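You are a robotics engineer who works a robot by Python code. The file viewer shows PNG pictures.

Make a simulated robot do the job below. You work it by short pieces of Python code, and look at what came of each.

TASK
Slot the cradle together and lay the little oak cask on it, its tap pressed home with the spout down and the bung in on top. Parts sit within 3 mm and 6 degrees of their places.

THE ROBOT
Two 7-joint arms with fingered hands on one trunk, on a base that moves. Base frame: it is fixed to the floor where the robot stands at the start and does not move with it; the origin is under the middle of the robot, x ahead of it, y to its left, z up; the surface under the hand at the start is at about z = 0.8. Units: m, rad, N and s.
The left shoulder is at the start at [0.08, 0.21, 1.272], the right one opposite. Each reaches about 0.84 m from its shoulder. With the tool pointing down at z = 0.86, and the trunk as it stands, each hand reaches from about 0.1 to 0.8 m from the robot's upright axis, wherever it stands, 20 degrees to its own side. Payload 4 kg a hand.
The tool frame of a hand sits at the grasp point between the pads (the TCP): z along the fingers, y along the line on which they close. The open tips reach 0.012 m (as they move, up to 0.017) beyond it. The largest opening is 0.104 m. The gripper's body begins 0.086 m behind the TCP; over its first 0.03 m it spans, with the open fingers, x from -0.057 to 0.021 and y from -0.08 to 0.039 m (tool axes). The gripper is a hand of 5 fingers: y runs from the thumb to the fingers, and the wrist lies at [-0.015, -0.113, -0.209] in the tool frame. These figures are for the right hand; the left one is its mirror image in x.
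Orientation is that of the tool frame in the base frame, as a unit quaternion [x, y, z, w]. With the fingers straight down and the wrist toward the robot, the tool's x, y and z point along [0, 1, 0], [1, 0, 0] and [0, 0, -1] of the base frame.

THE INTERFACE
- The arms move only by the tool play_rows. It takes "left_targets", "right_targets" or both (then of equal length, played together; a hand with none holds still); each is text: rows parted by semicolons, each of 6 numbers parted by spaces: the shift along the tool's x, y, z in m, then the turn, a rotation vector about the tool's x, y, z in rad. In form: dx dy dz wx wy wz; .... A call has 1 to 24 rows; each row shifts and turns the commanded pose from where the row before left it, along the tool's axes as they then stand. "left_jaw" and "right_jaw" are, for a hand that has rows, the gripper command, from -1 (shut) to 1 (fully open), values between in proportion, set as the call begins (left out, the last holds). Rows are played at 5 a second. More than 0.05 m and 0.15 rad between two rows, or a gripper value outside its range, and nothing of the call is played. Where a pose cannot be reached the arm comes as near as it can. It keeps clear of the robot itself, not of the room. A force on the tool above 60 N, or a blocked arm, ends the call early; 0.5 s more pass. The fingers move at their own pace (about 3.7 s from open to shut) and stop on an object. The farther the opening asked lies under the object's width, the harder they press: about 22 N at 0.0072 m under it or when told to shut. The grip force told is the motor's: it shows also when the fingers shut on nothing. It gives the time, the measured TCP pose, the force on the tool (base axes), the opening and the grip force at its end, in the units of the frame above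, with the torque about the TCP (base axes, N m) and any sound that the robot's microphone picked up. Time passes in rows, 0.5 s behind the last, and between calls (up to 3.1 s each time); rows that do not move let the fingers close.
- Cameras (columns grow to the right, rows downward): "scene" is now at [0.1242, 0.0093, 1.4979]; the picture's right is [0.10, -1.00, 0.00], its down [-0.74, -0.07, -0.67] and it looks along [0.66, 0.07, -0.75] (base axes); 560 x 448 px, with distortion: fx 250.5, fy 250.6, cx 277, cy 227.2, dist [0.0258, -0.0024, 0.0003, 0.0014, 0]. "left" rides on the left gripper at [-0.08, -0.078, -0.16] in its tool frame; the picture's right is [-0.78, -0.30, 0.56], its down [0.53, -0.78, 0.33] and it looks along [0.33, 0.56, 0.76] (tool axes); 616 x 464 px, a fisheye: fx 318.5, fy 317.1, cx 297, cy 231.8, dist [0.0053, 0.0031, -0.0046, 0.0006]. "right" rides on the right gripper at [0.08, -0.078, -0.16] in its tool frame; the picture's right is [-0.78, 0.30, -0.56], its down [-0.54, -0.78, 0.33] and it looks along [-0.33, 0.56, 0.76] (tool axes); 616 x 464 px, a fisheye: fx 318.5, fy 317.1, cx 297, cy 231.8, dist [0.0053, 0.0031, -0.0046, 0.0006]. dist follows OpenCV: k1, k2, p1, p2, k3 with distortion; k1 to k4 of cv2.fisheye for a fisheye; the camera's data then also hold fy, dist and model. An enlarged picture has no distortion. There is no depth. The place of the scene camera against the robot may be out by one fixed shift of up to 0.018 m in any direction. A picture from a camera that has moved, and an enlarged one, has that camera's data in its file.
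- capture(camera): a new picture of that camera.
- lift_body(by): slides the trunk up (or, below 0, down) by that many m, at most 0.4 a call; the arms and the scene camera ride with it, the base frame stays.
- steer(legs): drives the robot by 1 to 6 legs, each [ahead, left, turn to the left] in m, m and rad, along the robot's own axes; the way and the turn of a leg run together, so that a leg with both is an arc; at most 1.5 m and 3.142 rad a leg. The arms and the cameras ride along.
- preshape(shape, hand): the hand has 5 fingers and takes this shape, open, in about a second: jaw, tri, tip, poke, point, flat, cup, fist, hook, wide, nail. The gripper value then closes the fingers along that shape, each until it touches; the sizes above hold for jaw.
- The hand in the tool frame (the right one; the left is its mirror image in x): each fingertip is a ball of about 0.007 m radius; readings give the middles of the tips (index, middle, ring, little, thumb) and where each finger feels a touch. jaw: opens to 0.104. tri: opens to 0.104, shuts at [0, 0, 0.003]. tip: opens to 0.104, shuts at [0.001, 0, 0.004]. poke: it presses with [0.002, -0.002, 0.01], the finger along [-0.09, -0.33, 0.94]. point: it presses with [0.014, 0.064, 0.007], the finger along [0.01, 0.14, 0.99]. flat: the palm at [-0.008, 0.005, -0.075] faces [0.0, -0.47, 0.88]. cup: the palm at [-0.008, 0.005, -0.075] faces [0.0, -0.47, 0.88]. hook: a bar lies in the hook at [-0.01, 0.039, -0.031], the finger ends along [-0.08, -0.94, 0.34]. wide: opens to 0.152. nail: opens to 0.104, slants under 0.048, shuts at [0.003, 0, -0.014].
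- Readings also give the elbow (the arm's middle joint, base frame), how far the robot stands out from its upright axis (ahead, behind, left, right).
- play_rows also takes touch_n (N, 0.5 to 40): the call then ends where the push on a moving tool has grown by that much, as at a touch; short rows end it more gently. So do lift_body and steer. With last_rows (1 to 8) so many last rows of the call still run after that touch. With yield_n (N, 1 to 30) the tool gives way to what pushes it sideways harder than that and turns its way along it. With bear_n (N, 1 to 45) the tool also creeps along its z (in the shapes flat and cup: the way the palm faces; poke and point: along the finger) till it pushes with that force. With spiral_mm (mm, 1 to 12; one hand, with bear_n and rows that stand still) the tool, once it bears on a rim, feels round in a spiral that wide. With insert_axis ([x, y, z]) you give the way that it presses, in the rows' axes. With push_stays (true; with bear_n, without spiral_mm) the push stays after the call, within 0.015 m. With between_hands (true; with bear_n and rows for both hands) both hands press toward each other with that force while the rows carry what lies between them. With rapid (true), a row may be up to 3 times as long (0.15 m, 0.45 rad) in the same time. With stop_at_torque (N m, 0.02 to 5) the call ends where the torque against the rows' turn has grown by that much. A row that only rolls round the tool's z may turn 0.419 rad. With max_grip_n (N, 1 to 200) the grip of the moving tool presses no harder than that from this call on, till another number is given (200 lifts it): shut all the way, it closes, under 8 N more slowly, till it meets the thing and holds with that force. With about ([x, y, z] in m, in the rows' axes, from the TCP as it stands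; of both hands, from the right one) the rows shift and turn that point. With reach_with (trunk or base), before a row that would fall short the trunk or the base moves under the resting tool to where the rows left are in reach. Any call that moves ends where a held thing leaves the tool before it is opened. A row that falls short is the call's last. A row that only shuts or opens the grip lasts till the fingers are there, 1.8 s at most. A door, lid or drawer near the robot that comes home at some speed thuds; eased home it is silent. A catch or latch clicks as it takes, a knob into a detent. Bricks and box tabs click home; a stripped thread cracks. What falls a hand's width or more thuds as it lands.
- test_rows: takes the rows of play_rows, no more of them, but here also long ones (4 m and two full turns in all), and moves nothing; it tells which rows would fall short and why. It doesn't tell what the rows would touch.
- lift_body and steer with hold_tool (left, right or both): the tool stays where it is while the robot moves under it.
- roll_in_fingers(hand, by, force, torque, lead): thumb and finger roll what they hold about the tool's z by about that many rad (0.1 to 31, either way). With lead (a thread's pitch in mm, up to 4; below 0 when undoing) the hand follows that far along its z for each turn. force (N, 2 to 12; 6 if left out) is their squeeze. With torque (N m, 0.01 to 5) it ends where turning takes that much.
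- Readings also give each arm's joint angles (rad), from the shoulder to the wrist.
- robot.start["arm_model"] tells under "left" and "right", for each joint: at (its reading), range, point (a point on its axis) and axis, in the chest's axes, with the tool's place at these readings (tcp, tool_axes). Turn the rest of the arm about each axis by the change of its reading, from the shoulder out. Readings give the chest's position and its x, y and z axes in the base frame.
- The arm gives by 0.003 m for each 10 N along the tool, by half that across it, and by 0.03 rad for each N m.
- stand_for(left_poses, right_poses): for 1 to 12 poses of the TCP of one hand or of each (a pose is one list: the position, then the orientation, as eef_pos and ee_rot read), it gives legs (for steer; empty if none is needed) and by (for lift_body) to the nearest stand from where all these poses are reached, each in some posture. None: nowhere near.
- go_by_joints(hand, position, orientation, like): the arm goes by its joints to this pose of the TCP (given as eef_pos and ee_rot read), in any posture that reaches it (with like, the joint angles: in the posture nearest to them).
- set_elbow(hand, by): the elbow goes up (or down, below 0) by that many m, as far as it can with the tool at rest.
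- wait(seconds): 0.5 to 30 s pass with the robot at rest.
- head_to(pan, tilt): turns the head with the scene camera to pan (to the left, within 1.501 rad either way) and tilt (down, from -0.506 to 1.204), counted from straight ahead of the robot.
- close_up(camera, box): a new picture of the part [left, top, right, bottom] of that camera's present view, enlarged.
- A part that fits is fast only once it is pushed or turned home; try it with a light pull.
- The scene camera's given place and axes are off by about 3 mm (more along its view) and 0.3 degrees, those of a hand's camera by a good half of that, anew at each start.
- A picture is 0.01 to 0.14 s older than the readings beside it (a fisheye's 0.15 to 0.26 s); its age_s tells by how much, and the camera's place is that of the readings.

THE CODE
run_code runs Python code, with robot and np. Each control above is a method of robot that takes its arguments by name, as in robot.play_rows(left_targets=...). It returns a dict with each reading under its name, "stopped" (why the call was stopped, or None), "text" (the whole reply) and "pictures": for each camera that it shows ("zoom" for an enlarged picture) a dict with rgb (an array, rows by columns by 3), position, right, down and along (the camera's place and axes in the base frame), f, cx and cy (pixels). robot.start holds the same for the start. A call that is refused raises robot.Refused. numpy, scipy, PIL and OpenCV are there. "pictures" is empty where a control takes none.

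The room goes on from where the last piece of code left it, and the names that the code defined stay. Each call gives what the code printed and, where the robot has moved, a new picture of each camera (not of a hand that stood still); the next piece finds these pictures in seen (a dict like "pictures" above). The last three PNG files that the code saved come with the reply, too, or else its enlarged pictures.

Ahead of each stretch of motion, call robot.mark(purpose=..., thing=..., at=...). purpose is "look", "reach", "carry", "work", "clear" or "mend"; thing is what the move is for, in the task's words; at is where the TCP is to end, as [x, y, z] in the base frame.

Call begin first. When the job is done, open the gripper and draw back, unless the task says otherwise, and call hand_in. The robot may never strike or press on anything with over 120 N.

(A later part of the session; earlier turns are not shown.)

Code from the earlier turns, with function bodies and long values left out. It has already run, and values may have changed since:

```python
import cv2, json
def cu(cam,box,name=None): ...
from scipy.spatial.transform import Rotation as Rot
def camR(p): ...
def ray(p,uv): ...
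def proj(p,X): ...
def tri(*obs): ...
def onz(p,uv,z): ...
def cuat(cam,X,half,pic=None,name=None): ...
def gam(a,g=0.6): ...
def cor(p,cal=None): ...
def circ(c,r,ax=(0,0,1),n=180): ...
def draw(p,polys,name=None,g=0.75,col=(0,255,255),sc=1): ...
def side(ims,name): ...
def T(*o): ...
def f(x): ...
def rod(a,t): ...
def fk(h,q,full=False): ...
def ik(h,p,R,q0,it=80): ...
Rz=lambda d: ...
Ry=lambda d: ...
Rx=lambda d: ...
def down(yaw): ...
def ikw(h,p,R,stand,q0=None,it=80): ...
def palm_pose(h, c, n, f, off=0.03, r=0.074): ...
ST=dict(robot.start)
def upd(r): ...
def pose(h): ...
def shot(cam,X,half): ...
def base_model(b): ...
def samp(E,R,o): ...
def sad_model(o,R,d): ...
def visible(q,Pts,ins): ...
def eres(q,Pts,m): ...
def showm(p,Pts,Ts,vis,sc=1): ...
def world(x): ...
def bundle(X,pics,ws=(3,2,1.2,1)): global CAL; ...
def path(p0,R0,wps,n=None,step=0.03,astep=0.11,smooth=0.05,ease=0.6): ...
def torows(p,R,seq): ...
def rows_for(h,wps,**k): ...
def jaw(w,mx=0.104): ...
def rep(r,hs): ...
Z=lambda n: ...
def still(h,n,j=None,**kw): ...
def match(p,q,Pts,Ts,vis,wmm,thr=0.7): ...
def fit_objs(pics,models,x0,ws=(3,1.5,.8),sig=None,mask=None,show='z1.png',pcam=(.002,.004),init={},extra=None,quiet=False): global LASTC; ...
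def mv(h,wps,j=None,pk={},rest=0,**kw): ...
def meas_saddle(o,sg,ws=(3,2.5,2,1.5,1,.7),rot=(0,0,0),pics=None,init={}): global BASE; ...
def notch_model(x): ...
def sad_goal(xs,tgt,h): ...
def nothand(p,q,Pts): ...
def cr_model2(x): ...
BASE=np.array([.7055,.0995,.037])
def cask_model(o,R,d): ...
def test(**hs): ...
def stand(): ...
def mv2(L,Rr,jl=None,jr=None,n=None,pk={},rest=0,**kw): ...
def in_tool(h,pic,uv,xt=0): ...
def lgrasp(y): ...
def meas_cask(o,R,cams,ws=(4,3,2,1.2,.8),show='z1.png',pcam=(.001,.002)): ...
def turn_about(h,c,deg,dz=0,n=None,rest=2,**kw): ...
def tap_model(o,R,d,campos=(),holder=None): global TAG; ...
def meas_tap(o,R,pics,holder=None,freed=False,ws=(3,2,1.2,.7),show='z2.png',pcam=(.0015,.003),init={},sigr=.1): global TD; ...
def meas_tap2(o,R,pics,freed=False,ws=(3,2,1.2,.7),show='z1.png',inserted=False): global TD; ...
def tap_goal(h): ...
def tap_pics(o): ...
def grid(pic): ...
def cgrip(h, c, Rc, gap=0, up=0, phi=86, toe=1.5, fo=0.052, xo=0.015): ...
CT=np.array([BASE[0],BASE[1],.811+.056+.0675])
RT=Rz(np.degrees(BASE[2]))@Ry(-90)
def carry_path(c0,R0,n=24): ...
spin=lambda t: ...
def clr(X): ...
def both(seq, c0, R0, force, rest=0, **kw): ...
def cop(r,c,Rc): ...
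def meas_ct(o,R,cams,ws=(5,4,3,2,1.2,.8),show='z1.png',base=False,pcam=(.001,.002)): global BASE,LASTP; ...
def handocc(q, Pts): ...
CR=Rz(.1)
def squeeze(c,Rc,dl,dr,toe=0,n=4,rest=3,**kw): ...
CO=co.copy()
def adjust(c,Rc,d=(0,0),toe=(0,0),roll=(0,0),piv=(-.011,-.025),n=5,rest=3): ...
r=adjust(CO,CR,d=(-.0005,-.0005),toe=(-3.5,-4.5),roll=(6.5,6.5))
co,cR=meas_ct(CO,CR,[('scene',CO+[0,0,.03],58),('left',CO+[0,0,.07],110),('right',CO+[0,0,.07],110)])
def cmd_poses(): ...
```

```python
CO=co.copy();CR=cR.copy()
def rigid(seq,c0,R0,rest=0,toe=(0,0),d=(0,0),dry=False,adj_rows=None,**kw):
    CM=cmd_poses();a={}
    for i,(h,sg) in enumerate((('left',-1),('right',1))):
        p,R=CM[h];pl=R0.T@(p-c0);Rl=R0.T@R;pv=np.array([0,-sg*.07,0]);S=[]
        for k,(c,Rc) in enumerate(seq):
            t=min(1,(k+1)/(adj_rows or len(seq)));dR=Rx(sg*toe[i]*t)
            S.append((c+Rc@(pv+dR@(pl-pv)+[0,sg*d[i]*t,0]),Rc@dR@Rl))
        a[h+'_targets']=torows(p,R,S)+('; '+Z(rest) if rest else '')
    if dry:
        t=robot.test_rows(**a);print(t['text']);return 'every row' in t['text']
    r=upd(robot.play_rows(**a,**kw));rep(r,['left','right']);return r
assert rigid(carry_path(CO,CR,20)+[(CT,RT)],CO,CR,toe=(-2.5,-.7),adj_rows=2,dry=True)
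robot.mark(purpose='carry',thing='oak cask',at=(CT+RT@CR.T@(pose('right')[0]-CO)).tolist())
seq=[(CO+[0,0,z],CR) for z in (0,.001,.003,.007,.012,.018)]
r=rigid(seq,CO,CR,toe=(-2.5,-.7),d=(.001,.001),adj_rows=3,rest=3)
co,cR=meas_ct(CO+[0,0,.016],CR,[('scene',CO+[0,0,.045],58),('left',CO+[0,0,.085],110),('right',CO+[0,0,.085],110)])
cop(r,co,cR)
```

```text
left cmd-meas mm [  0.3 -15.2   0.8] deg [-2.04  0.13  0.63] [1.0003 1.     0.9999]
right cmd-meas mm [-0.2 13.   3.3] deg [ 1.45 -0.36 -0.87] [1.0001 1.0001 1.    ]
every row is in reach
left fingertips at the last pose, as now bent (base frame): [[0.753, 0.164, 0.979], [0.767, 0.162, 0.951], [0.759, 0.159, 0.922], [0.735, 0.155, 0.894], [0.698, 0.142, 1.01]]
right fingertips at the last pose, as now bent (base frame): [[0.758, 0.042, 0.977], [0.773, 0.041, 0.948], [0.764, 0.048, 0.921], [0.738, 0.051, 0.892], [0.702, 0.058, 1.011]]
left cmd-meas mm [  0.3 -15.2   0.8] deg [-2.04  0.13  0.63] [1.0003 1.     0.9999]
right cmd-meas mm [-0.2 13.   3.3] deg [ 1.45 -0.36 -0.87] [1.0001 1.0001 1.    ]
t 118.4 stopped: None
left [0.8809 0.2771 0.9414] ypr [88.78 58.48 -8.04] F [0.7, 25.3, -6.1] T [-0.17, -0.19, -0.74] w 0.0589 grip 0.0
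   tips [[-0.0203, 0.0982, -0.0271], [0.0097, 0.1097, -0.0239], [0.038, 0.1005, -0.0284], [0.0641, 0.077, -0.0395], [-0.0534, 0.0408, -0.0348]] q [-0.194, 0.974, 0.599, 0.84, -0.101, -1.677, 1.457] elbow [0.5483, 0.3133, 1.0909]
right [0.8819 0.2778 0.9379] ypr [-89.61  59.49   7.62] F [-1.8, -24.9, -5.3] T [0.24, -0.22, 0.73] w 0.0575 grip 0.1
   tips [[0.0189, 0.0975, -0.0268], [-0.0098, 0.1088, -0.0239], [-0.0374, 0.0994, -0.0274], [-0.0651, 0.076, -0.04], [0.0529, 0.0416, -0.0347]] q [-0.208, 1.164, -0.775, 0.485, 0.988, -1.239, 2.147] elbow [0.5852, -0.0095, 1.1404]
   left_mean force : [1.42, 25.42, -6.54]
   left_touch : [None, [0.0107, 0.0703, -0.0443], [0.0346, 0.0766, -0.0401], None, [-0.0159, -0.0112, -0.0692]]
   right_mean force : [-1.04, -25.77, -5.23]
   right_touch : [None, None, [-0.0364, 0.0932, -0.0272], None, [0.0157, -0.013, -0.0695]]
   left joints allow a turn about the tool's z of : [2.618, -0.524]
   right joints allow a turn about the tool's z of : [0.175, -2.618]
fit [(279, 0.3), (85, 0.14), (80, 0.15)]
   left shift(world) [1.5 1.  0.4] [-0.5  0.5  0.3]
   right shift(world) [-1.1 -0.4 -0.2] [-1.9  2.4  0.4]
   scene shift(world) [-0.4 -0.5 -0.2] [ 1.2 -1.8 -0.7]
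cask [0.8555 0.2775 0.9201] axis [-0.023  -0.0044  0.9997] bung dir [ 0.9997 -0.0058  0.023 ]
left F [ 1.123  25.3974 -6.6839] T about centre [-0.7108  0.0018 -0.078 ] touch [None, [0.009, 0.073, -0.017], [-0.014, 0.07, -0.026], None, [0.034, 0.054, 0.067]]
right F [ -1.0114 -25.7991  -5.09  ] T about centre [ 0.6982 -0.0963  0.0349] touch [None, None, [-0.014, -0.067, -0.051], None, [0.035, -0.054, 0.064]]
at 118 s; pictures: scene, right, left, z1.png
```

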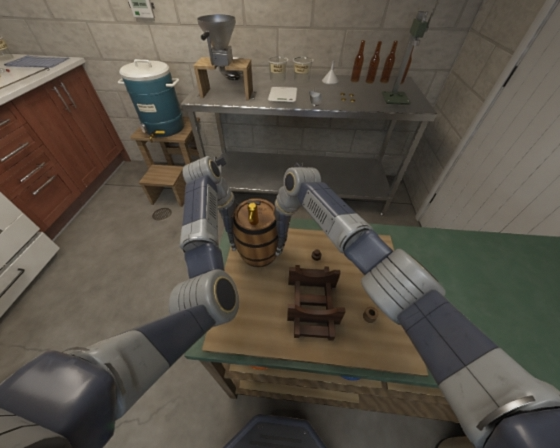

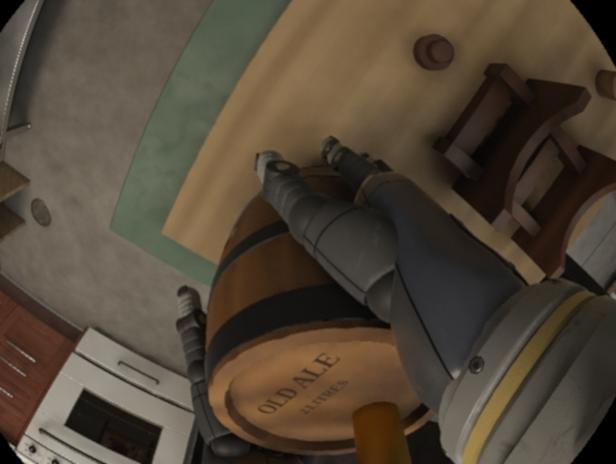

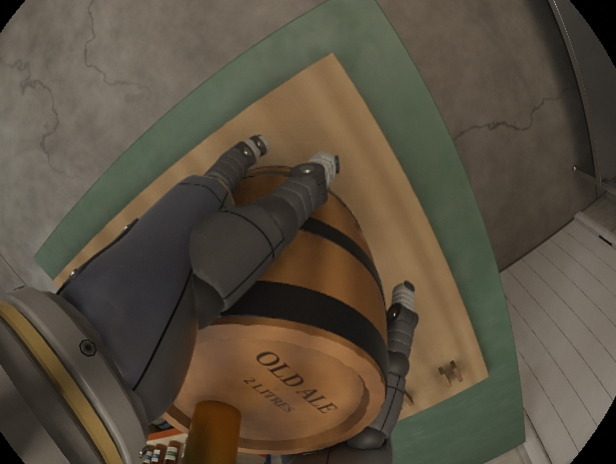

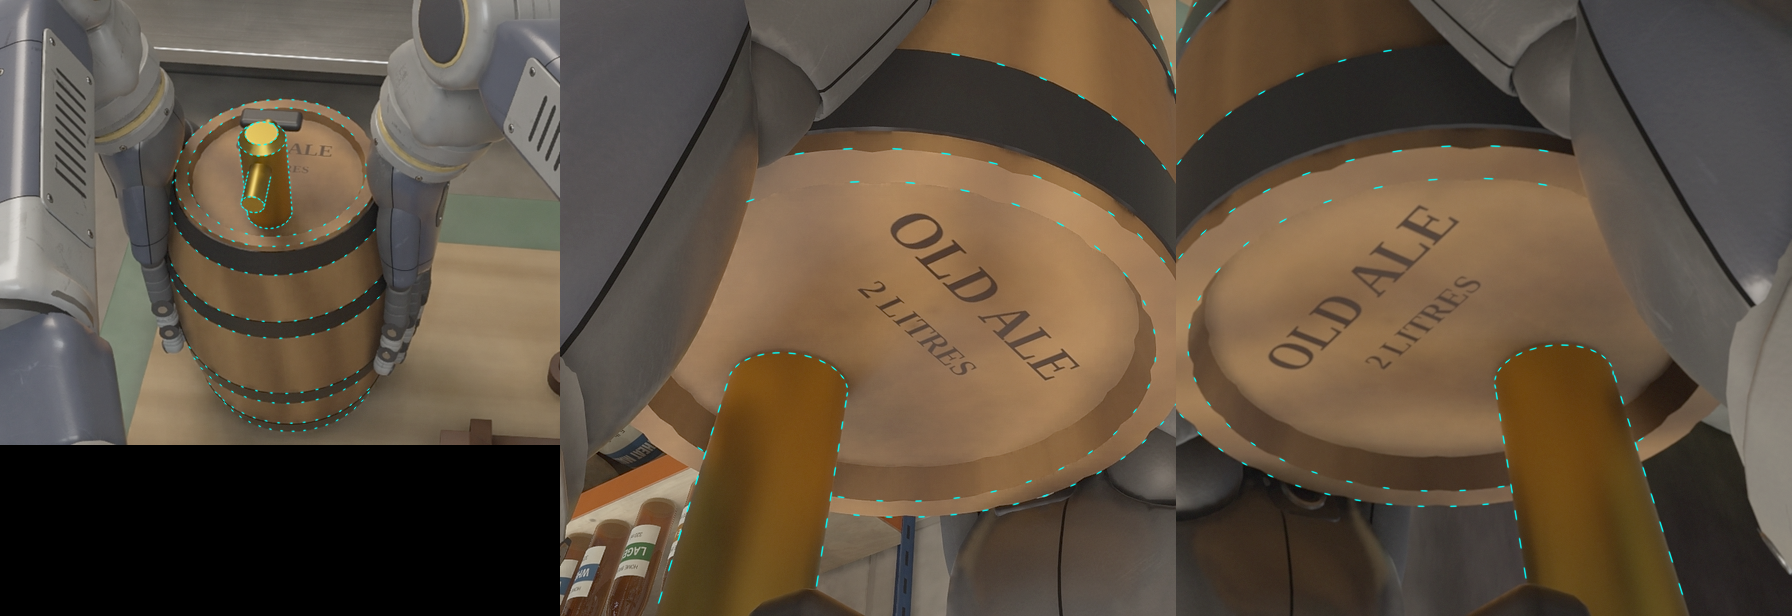

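```python
def inhand(co,cR):
    for h in ('left','right'):
        p,R=pose(h);print(h,'in cask frame',(cR.T@(p-co)*1000).round(1),Rot.from_matrix(cR.T@R).as_euler('xyz',degrees=True).round(1))
def predict(co,cR,old):
    ps=[];Rs=[]
    for h in ('left','right'):
        p,R=pose(h);dR=R@old[h][1].T;ps.append(p+dR@(co-old[h][0]));Rs.append(dR@cR)
    return np.mean(ps,0),Rot.from_matrix(Rs).mean().as_matrix()
inhand(co,cR)
old={h:pose(h) for h in ('left','right')}
seq=path(co,cR,[(co+[0,0,.03],None),(np.array([.835,.262,1.0]),Ry(-30)@cR)],n=10)
r=rigid(seq,co,cR,rest=3,d=(.001,.001),adj_rows=3)
c_,R_=predict(co,cR,old)
co,cR=meas_ct(c_,R_,[('scene',c_+R_[:,2]*.03,62),('left',c_+R_[:,2]*.07,110),('right',c_+R_[:,2]*.07,110)])
cop(r,co,cR);inhand(co,cR)
```

```text
left in cask frame [25.9 -0.1 20.7] [-121.1    2.9 -174. ]
right in cask frame [26.8  0.6 17.2] [-120.7   -2.6   -5.8]
left cmd-meas mm [ -1.5 -13.8   2. ] deg [-0.45  0.23  0.37] [1.0002 1.     0.9999]
right cmd-meas mm [-2.1 14.6  6.8] deg [ 0.46 -0.11 -0.61] [1.0002 1.     0.9998]
t 121.6 stopped: None
left [0.8451 0.2635 1.031 ] ypr [ 50.68  47.28 -54.77] F [-0.4, 26.5, -5.1] T [0.13, 0.0, -0.74] w 0.0583 grip 0.0
   tips [[-0.0203, 0.0982, -0.0271], [0.0097, 0.1097, -0.0239], [0.038, 0.101, -0.0279], [0.0651, 0.0782, -0.0413], [-0.0543, 0.04, -0.0356]] q [-0.442, 0.658, 0.656, 1.583, 0.103, -1.592, 1.372] elbow [0.4645, 0.2879, 1.027]
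right [0.8479 0.2643 1.0288] ypr [-49.93  48.18  55.55] F [-0.3, -26.3, -8.7] T [-0.05, -0.24, 0.81] w 0.0579 grip 0.1
   tips [[0.0189, 0.0975, -0.0268], [-0.0098, 0.1088, -0.0239], [-0.0377, 0.1013, -0.0281], [-0.0651, 0.076, -0.04], [0.0537, 0.041, -0.0341]] q [0.098, 0.922, -0.986, 1.353, 0.538, -1.182, 2.492] elbow [0.5465, -0.0888, 1.0814]
   left_mean force : [-0.56, 26.54, -4.43]
   left_touch : [None, None, [0.0318, 0.055, -0.0541], None, [-0.0153, -0.0138, -0.0711]]
   right_mean force : [0.51, -26.6, -7.56]
   right_touch : [None, None, [-0.0333, 0.0578, -0.0525], None, None]
   left joints allow a turn about the tool's z of : [3.84, -0.873]
   right joints allow a turn about the tool's z of : [1.571, -1.396]
fit [(230, 0.28), (95, 0.19), (83, 0.13)]
   left shift(world) [ 1.1 -0.8  0.3] [ 0.3 -0.8  1.3]
   right shift(world) [-1.   0.5  0. ] [0.3 1.7 0. ]
   scene shift(world) [-0.1  0.3 -0.3] [-0.4 -0.1  0.1]
cask [0.8333 0.2635 0.9975] axis [-0.526  -0.0054  0.8505] bung dir [ 0.8505 -0.0035  0.526 ]
left F [-2.898  26.5112 -3.6153] T about centre [-0.8707  0.0305  0.0352] touch [None, None, [-0.011, 0.071, 0.002], None, [0.036, 0.055, 0.072]]
right F [ -3.4505 -26.6476  -6.5554] T about centre [ 0.8828 -0.1111 -0.0487] touch [None, None, [-0.011, -0.07, -0.005], None, None]
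left in cask frame [27.6  0.2 22.3] [-121.3    2.1 -174.1]
right in cask frame [28.8  1.  19. ] [-121.    -1.9   -5.9]
at 122 s; pictures: scene, right, left, z1.png
```

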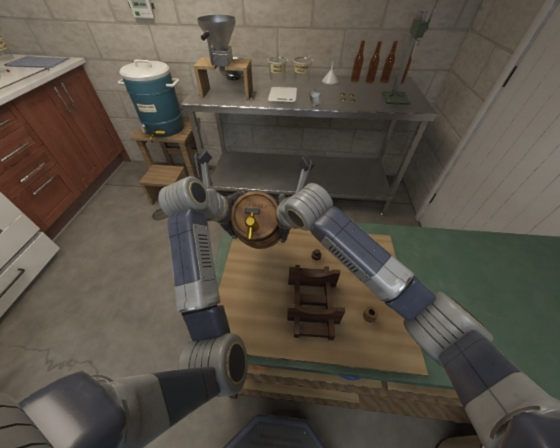

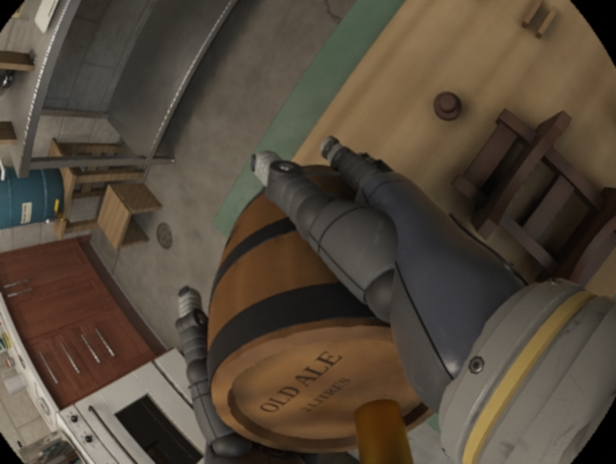

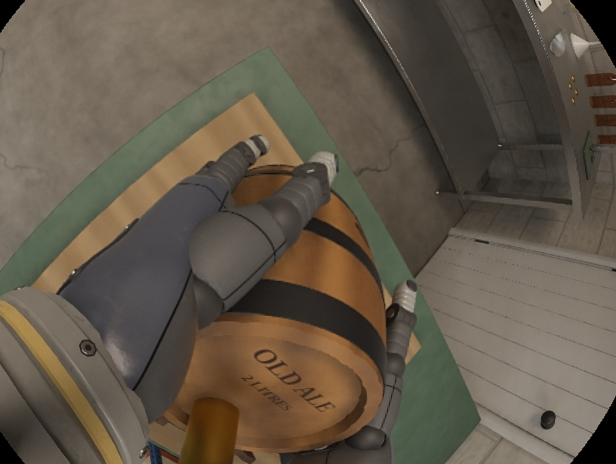

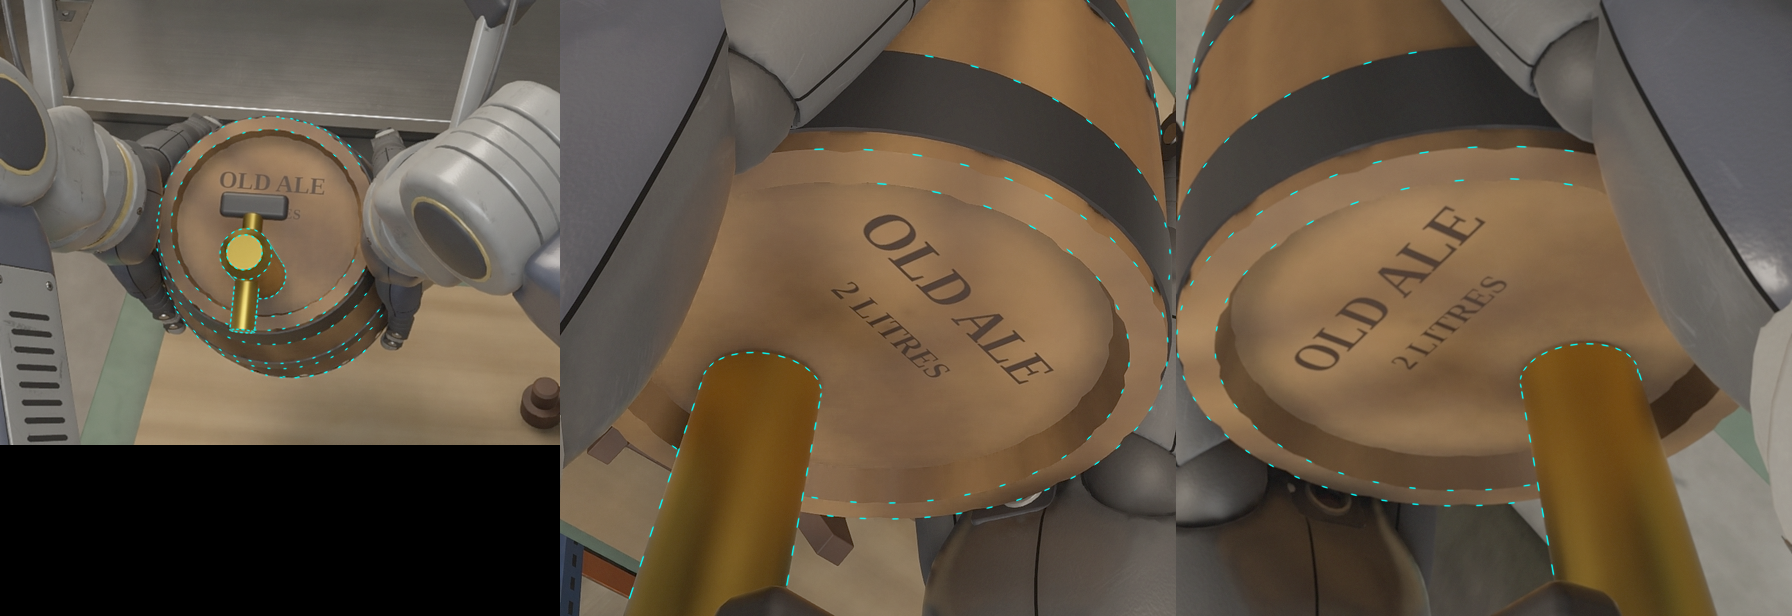

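```python
old={h:pose(h) for h in ('left','right')}
CT=np.array([BASE[0],BASE[1],.9345]);RT=Rz(np.degrees(BASE[2]))@Ry(-90)
seq=path(co,cR,[(CT+[.022,.028,.072],RT@Ry(10)),(CT+[0,0,.048],RT,1.3),(CT+[0,0,.024],None,2)],n=17,smooth=.04)
assert rigid(seq+[(CT,RT)],co,cR,dry=True)
r=rigid(seq,co,cR,rest=3)
c_,R_=predict(co,cR,old)
co,cR=meas_ct(c_,R_,[('scene',c_+[-.03,0,-.02],72),('left',c_+R_[:,2]*.07,110),('right',c_+R_[:,2]*.07,110),('scene',[.62,.1,.86],40),('scene',c_+[0,0,.07],30)],base=True)
cop(r,co,cR);inhand(co,cR)
```

```text
left cmd-meas mm [ -0.8 -16.7   1.4] deg [-0.68 -0.17 -0.02] [1.     0.9999 0.9997]
right cmd-meas mm [-4.1 13.7  4.7] deg [ 0.9  -0.45 -0.26] [1.0001 1.     0.9999]
every row is in reach
left fingertips at the last pose, as now bent (base frame): [[0.749, 0.161, 0.977], [0.762, 0.161, 0.948], [0.754, 0.157, 0.919], [0.728, 0.152, 0.891], [0.695, 0.139, 1.011]]
right fingertips at the last pose, as now bent (base frame): [[0.753, 0.042, 0.975], [0.765, 0.043, 0.947], [0.757, 0.046, 0.919], [0.73, 0.051, 0.891], [0.698, 0.058, 1.011]]
left cmd-meas mm [ -0.8 -16.7   1.4] deg [-0.68 -0.17 -0.02] [1.     0.9999 0.9997]
right cmd-meas mm [-4.1 13.7  4.7] deg [ 0.9  -0.45 -0.26] [1.0001 1.     0.9999]
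t 129.2 stopped: None
left [0.6837 0.0948 0.9826] ypr [ 34.05   1.33 -95.11] F [-8.5, 27.4, -6.1] T [0.44, 0.15, 0.03] w 0.0574 grip 0.0
   tips [[-0.0203, 0.0982, -0.0271], [0.0097, 0.1097, -0.0239], [0.038, 0.101, -0.0279], [0.0647, 0.0773, -0.04], [-0.0528, 0.0413, -0.0346]] q [0.597, -0.436, -0.935, 1.583, -0.188, 0.307, 1.478] elbow [0.1942, 0.3049, 1.0113]
right [0.6836 0.0961 0.98  ] ypr [-29.58   1.26  95.89] F [8.8, -27.5, -6.5] T [-0.43, -0.05, -0.09] w 0.0583 grip 0.1
   tips [[0.0189, 0.0975, -0.0268], [-0.0083, 0.1094, -0.0241], [-0.0379, 0.0994, -0.0267], [-0.0651, 0.076, -0.04], [0.0531, 0.0402, -0.0354]] q [-1.089, -0.497, 0.511, 1.707, 0.642, 0.396, 1.269] elbow [0.234, -0.185, 1.0183]
   left_mean force : [-8.84, 27.43, -5.56]
   left_touch : [None, None, [0.0311, 0.0538, -0.0551], None, [-0.0128, -0.015, -0.0734]]
   right_mean force : [8.73, -27.4, -6.35]
   right_touch : [None, [-0.0113, 0.0671, -0.0464], [-0.0366, 0.096, -0.0249], None, [0.0165, -0.0124, -0.0689]]
   left joints allow a turn about the tool's z of : [1.571, -2.269]
   right joints allow a turn about the tool's z of : [2.967, -1.222]
fit [(263, 0.42), (80, 0.12), (85, 0.12), (172, 0.25), (105, 0.25)]
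   left shift(world) [ 0.2 -0.1  0.1] [-0.3 -0.1  0.4]
   right shift(world) [ 0.   0.3 -0.1] [0.1 0.6 0.6]
   scene shift(world) [-0.3  0.   0. ] [ 0.3 -0.5 -0.9]
cask [0.7027 0.0956 0.9557] axis [-0.9996 -0.0272 -0.0022] bung dir [-0.0015 -0.0257  0.9997]
base [0.7069 0.0986] 1.6957068818916021
left F [-6.2482 27.5095  8.1025] T about centre [-0.4925 -0.1977  0.2985] touch [None, None, [-0.012, 0.072, 0.002], None, [0.032, 0.055, 0.071]]
right F [ -5.6585 -27.7815  -7.9666] T about centre [ 0.4273  0.0451 -0.2333] touch [None, [0.009, -0.072, -0.015], [-0.015, -0.067, -0.051], None, [0.035, -0.052, 0.066]]
left in cask frame [26.9  0.4 19. ] [-122.5    1.5 -173.5]
right in cask frame [24.3  1.7 19. ] [-121.1   -1.8   -4.2]
at 129 s; pictures: scene, right, left, z1.png, z1b.png
```

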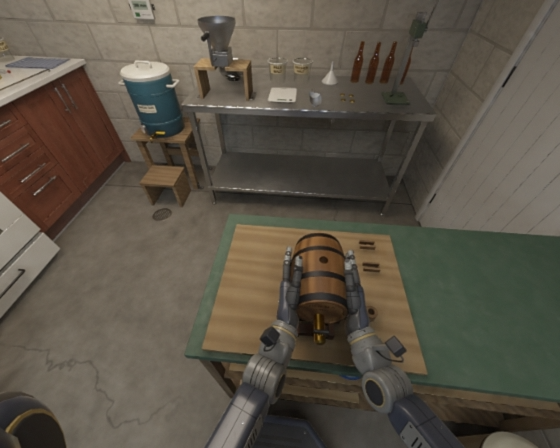

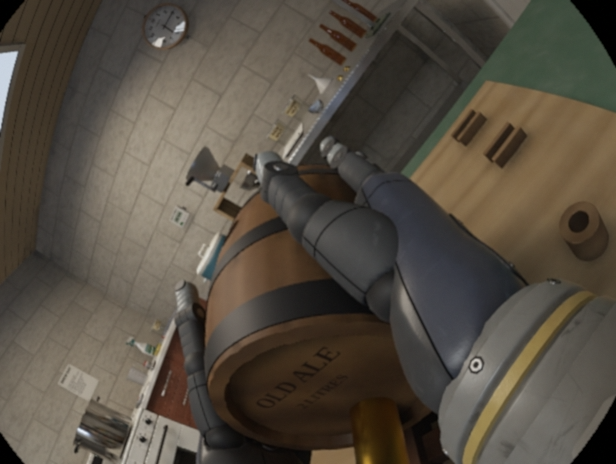

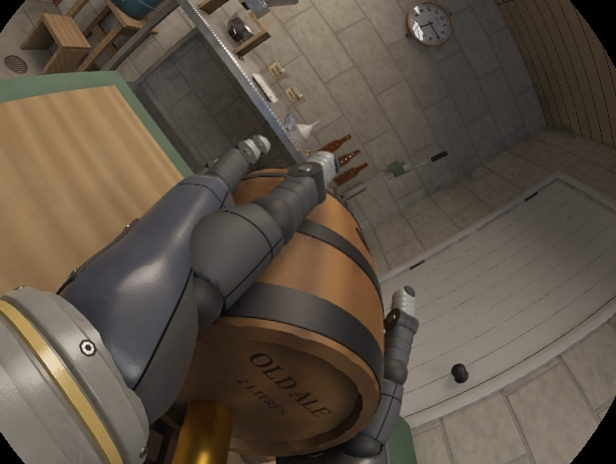

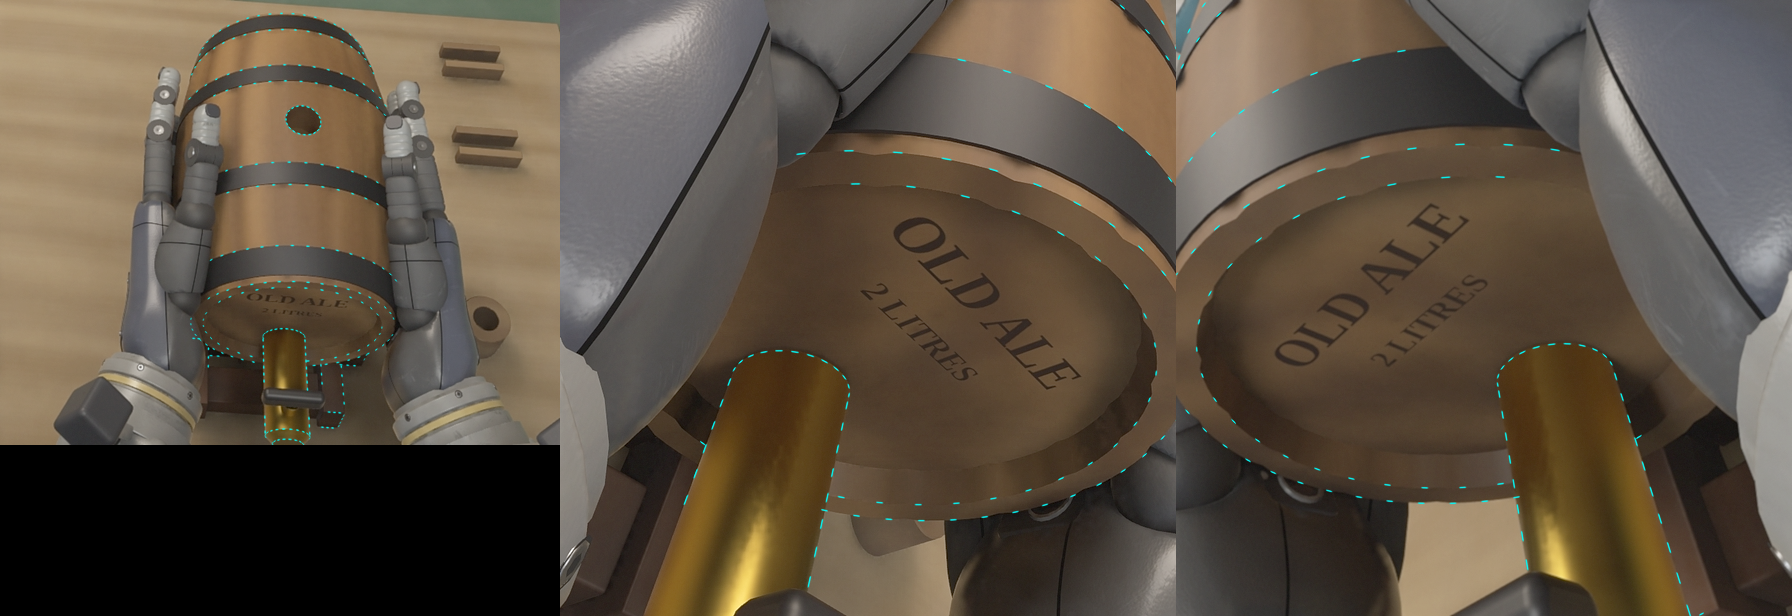

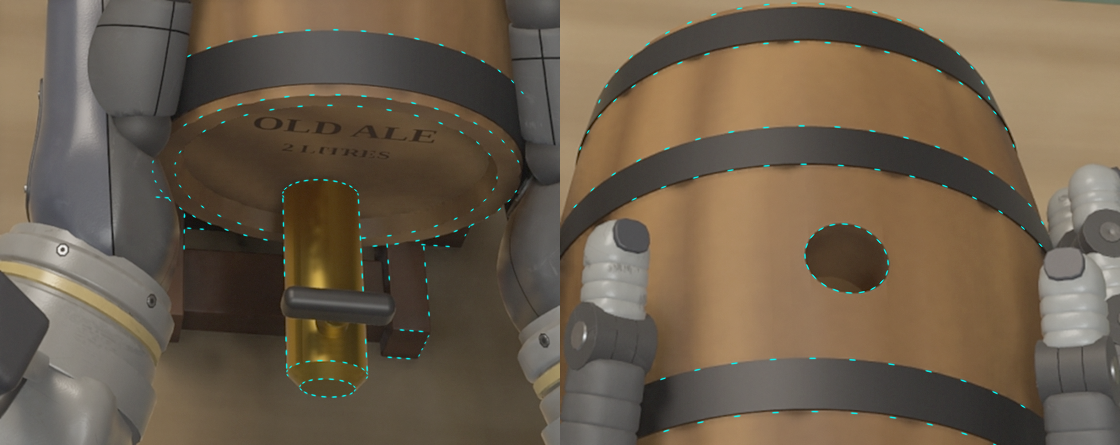

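```python
def rigid(seq,c0,R0,rest=0,toe=(0,0),d=(0,0),shear=0,dry=False,adj_rows=None,**kw):
    CM=cmd_poses();a={}
    for i,(h,sg) in enumerate((('left',-1),('right',1))):
        p,R=CM[h];pl=R0.T@(p-c0);Rl=R0.T@R;pv=np.array([0,-sg*.07,0]);S=[]
        for k,(c,Rc) in enumerate(seq):
            t=min(1,(k+1)/(adj_rows or len(seq)));dR=Rx(sg*toe[i]*t)
            S.append((c+Rc@(pv+dR@(pl-pv)+[0,sg*d[i]*t,-sg*shear*t]),Rc@dR@Rl))
        a[h+'_targets']=torows(p,R,S)+('; '+Z(rest) if rest else '')
    if dry:
        t=robot.test_rows(**a);print(t['text']);return 'every row' in t['text']
    r=upd(robot.play_rows(**a,**kw));rep(r,['left','right']);return r
BASE0=np.array([.706,.0998,np.radians(2.1)]);BASE=BASE0.copy()
CT=np.array([BASE[0],BASE[1],.9345]);RT=Rz(2.1)@Ry(-90)
old={h:pose(h) for h in ('left','right')}
seq=path(co,cR,[(CT+[0,0,.014],RT),(CT+[0,0,.007],None)],n=5)
r=rigid(seq,co,cR,rest=3,shear=.002,adj_rows=3)
c_,R_=predict(co,cR,old)
def cask_cams(c_,R_):return [('scene',c_+[-.03,0,-.02],72),('left',c_+R_[:,2]*.07,110),('right',c_+R_[:,2]*.07,110),('scene',[.62,.1,.86],40),('scene',c_+[0,0,.07],30)]
co,cR=meas_ct(c_,R_,cask_cams(c_,R_),base=True)
cop(r,co,cR);inhand(co,cR)
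```

```text
left cmd-meas mm [ -1.9 -12.    3.6] deg [-1.13 -0.77 -1.07] [1.0005 1.     0.9998]
right cmd-meas mm [-3.4 17.8  6.1] deg [ 0.9  -0.36  1.41] [1.     0.9999 0.9999]
t 131.3 stopped: None
left [0.6868 0.0996 0.9686] ypr [ 34.14   2.02 -96.58] F [-1.5, 27.3, -6.8] T [0.53, -0.01, -0.21] w 0.0574 grip 0.1
   tips [[-0.0203, 0.0982, -0.0271], [0.0097, 0.1097, -0.0239], [0.0394, 0.1005, -0.0288], [0.0647, 0.0773, -0.04], [-0.0543, 0.0409, -0.0351]] q [0.597, -0.407, -0.923, 1.522, -0.168, 0.365, 1.503] elbow [0.2004, 0.3098, 1.0013]
right [0.6874 0.1013 0.9662] ypr [-28.36   0.48  94.25] F [0.9, -27.5, -5.1] T [-0.45, 0.16, 0.18] w 0.0565 grip 0.1
   tips [[0.0189, 0.0975, -0.0268], [-0.0096, 0.1101, -0.024], [-0.0377, 0.1013, -0.0298], [-0.0651, 0.076, -0.04], [0.0531, 0.0402, -0.0354]] q [-1.143, -0.482, 0.548, 1.66, 0.606, 0.4, 1.292] elbow [0.2458, -0.1862, 1.0139]
   left_mean force : [-4.4, 27.49, -6.66]
   left_touch : [None, None, [0.0328, 0.0553, -0.0537], None, [-0.0124, -0.0128, -0.0714]]
   right_mean force : [4.39, -27.34, -5.44]
   right_touch : [None, None, [-0.0364, 0.0967, -0.0275], None, [0.0169, -0.0121, -0.0692]]
   left joints allow a turn about the tool's z of : [1.396, -3.84]
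   right joints allow a turn about the tool's z of : [3.142, -1.047]
fit [(278, 0.35), (85, 0.14), (96, 0.15), (183, 0.24), (103, 0.25)]
   left shift(world) [ 0.5  0.5 -0.3] [ 0.2 -0.7 -0.2]
   right shift(world) [-0.7  0.5 -0.9] [-0.6  1.6 -0.6]
   scene shift(world) [ 0.2 -0.7 -1.2] [-0.5  0.8  1.1]
cask [0.7074 0.0995 0.9396] axis [-0.9992 -0.0354  0.0177] bung dir [ 0.0177 -0.001   0.9998]
base [0.7068 0.0972] 1.0509118069660488
left F [-6.7652 27.6173  3.306 ] T about centre [-0.7798 -0.2663  0.2633] touch [None, None, [-0.012, 0.071, 0.001], None, [0.032, 0.055, 0.07]]
right F [ -5.3332 -27.4871  -3.5151] T about centre [ 0.7229  0.1597 -0.2605] touch [None, None, [-0.012, -0.068, -0.051], None, [0.037, -0.052, 0.066]]
left in cask frame [28.6  0.8 21.1] [-122.     2.8 -173.3]
right in cask frame [26.2  2.5 20.4] [-120.3   -2.7   -3.8]
at 131 s; pictures: scene, right, left, z1.png, z1b.png
```

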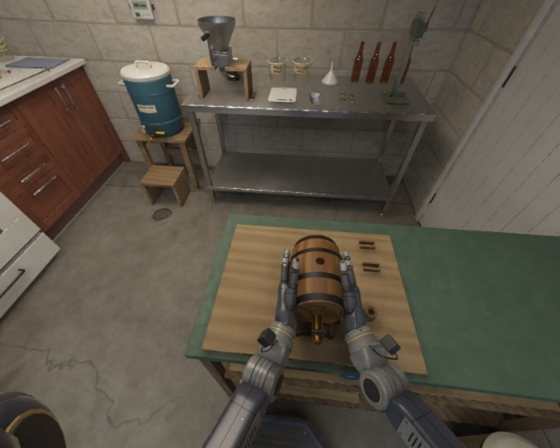

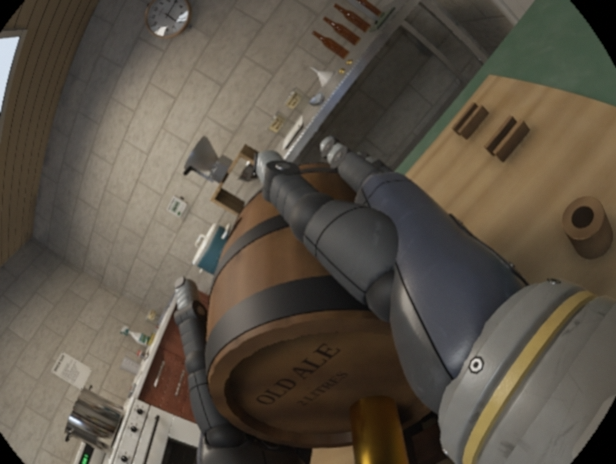

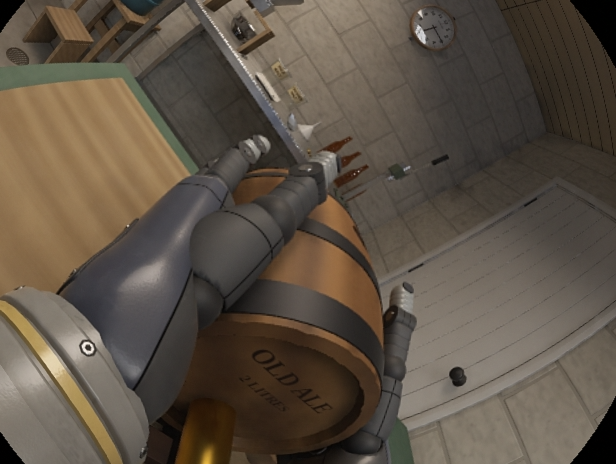

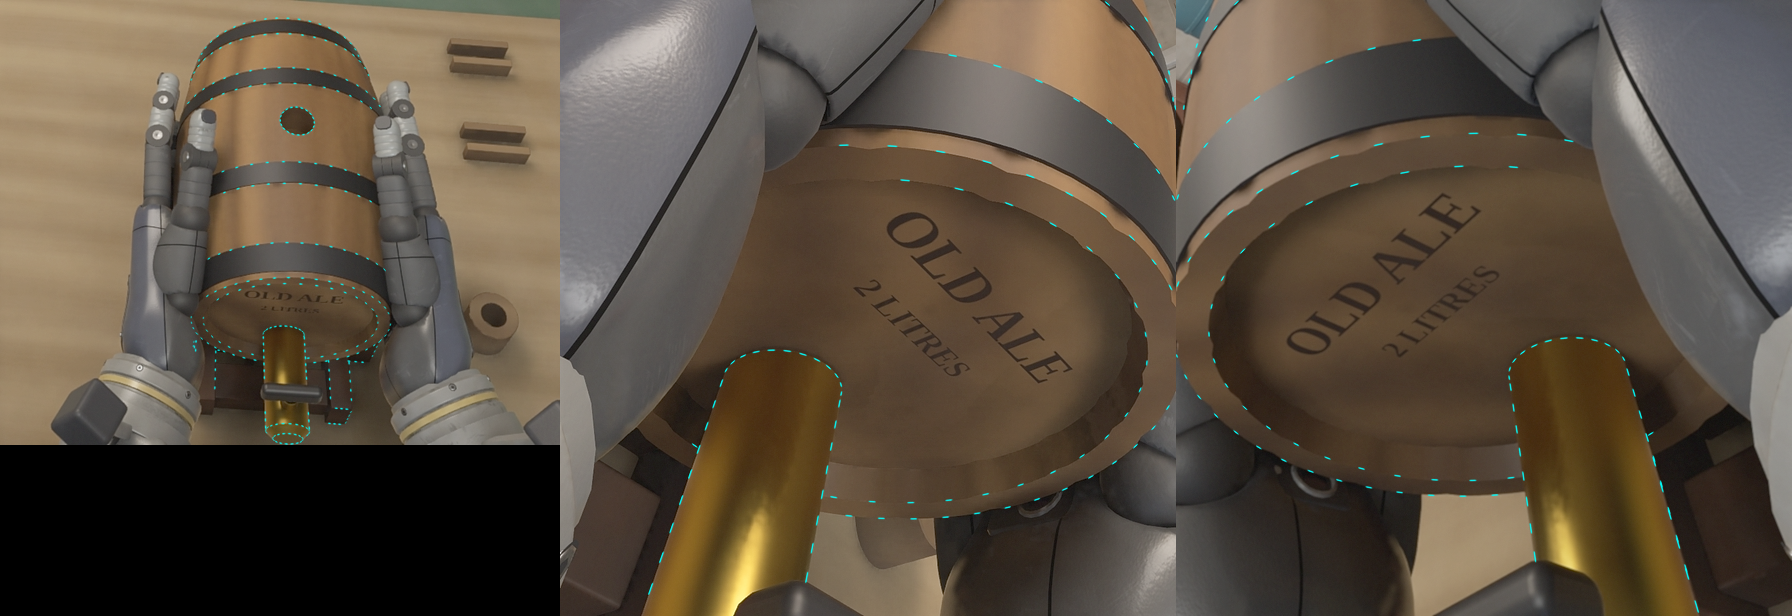

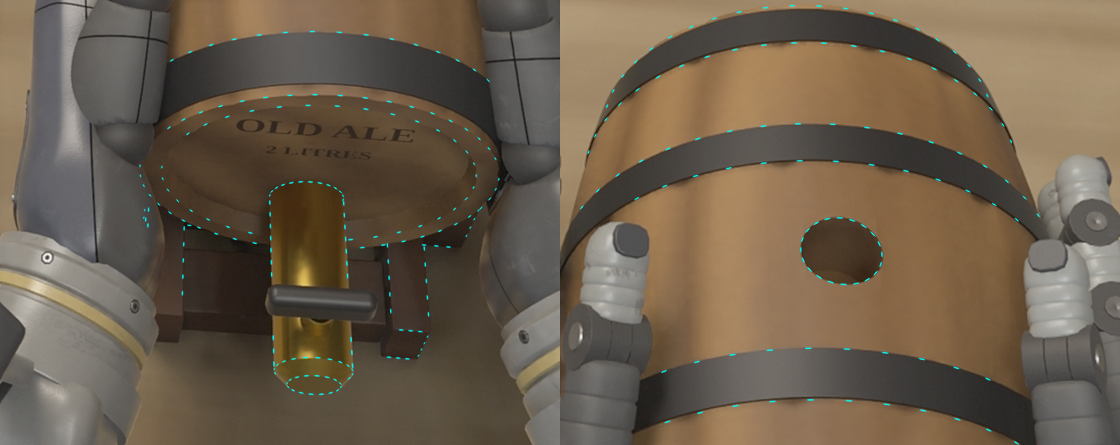

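```python
BASE=BASE0.copy()
old={h:pose(h) for h in ('left','right')}
CT=np.array([.7063,.0994,.9345])
seq=path(co,cR,[(CT+[0,0,.003],RT),(CT-[0,0,.005],None)],n=6,smooth=0)
r=rigid(seq,co,cR,rest=3,shear=.0015,adj_rows=2)
c_,R_=predict(co,cR,old)
co,cR=meas_ct(c_,R_,cask_cams(c_,R_),base=True)
cop(r,co,cR)
```

```text
left cmd-meas mm [ -3.  -12.3   3.6] deg [-1.01 -0.45 -0.64] [1.0003 1.     0.9999]
right cmd-meas mm [-2.1 17.7  5. ] deg [ 1.25 -0.36  0.7 ] [1.0001 1.0001 0.9998]
t 133.7 stopped: None
left [0.685  0.0989 0.9631] ypr [ 34.22   0.57 -96.9 ] F [0.0, 24.6, 2.0] T [0.94, 0.13, -0.16] w 0.0568 grip 0.0
   tips [[-0.0203, 0.0982, -0.0271], [0.0097, 0.1097, -0.0239], [0.0379, 0.1007, -0.0283], [0.0647, 0.0773, -0.04], [-0.0536, 0.0398, -0.0341]] q [0.609, -0.403, -0.93, 1.484, -0.168, 0.415, 1.489] elbow [0.2019, 0.3096, 1.0043]
right [0.6874 0.101  0.9613] ypr [-28.37  -0.75  94.74] F [1.0, -27.1, 4.3] T [-0.93, 0.18, 0.23] w 0.0589 grip 0.0
   tips [[0.0189, 0.0975, -0.0268], [-0.0088, 0.1099, -0.0242], [-0.0368, 0.1011, -0.0284], [-0.0651, 0.076, -0.04], [0.0533, 0.042, -0.035]] q [-1.166, -0.473, 0.56, 1.62, 0.585, 0.445, 1.302] elbow [0.2482, -0.1848, 1.0121]
   left_mean force : [-0.07, 24.98, 2.73]
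   left_touch : [None, None, [0.0368, 0.0972, -0.0245], None, [-0.0141, -0.0104, -0.0715]]
   right_mean force : [0.89, -27.5, 4.84]
   right_touch : [None, None, [-0.0315, 0.056, -0.0526], None, [0.0169, -0.0112, -0.0696]]
   left joints allow a turn about the tool's z of : [1.396, -3.84]
   right joints allow a turn about the tool's z of : [3.142, -1.047]
fit [(267, 0.35), (84, 0.13), (88, 0.14), (170, 0.23), (104, 0.28)]
   left shift(world) [ 0.1  0.1 -0.4] [-0.1  0.6  1.4]
   right shift(world) [-0.2  0.1  0.5] [ 0.4  1.  -0.2]
   scene shift(world) [-0.1 -0.1 -0.6] [ 0.3 -0.7 -1.2]
cask [0.7069 0.0999 0.9367] axis [-0.9985 -0.0529 -0.0122] bung dir [-0.0121 -0.0027  0.9999]
base [0.707  0.0992] 2.0858252178520247
left F [ 2.6634 24.9543 -1.2839] T about centre [-0.7112  0.1716 -0.2775] touch [None, None, [-0.015, 0.067, -0.05], None, [0.033, 0.057, 0.068]]
right F [  4.9029 -27.4986   0.5058] T about centre [0.7677 0.3106 0.2217] touch [None, None, [-0.01, -0.07, -0.003], None, [0.036, -0.052, 0.066]]
at 134 s; pictures: scene, right, left, z1.png, z1b.png
```

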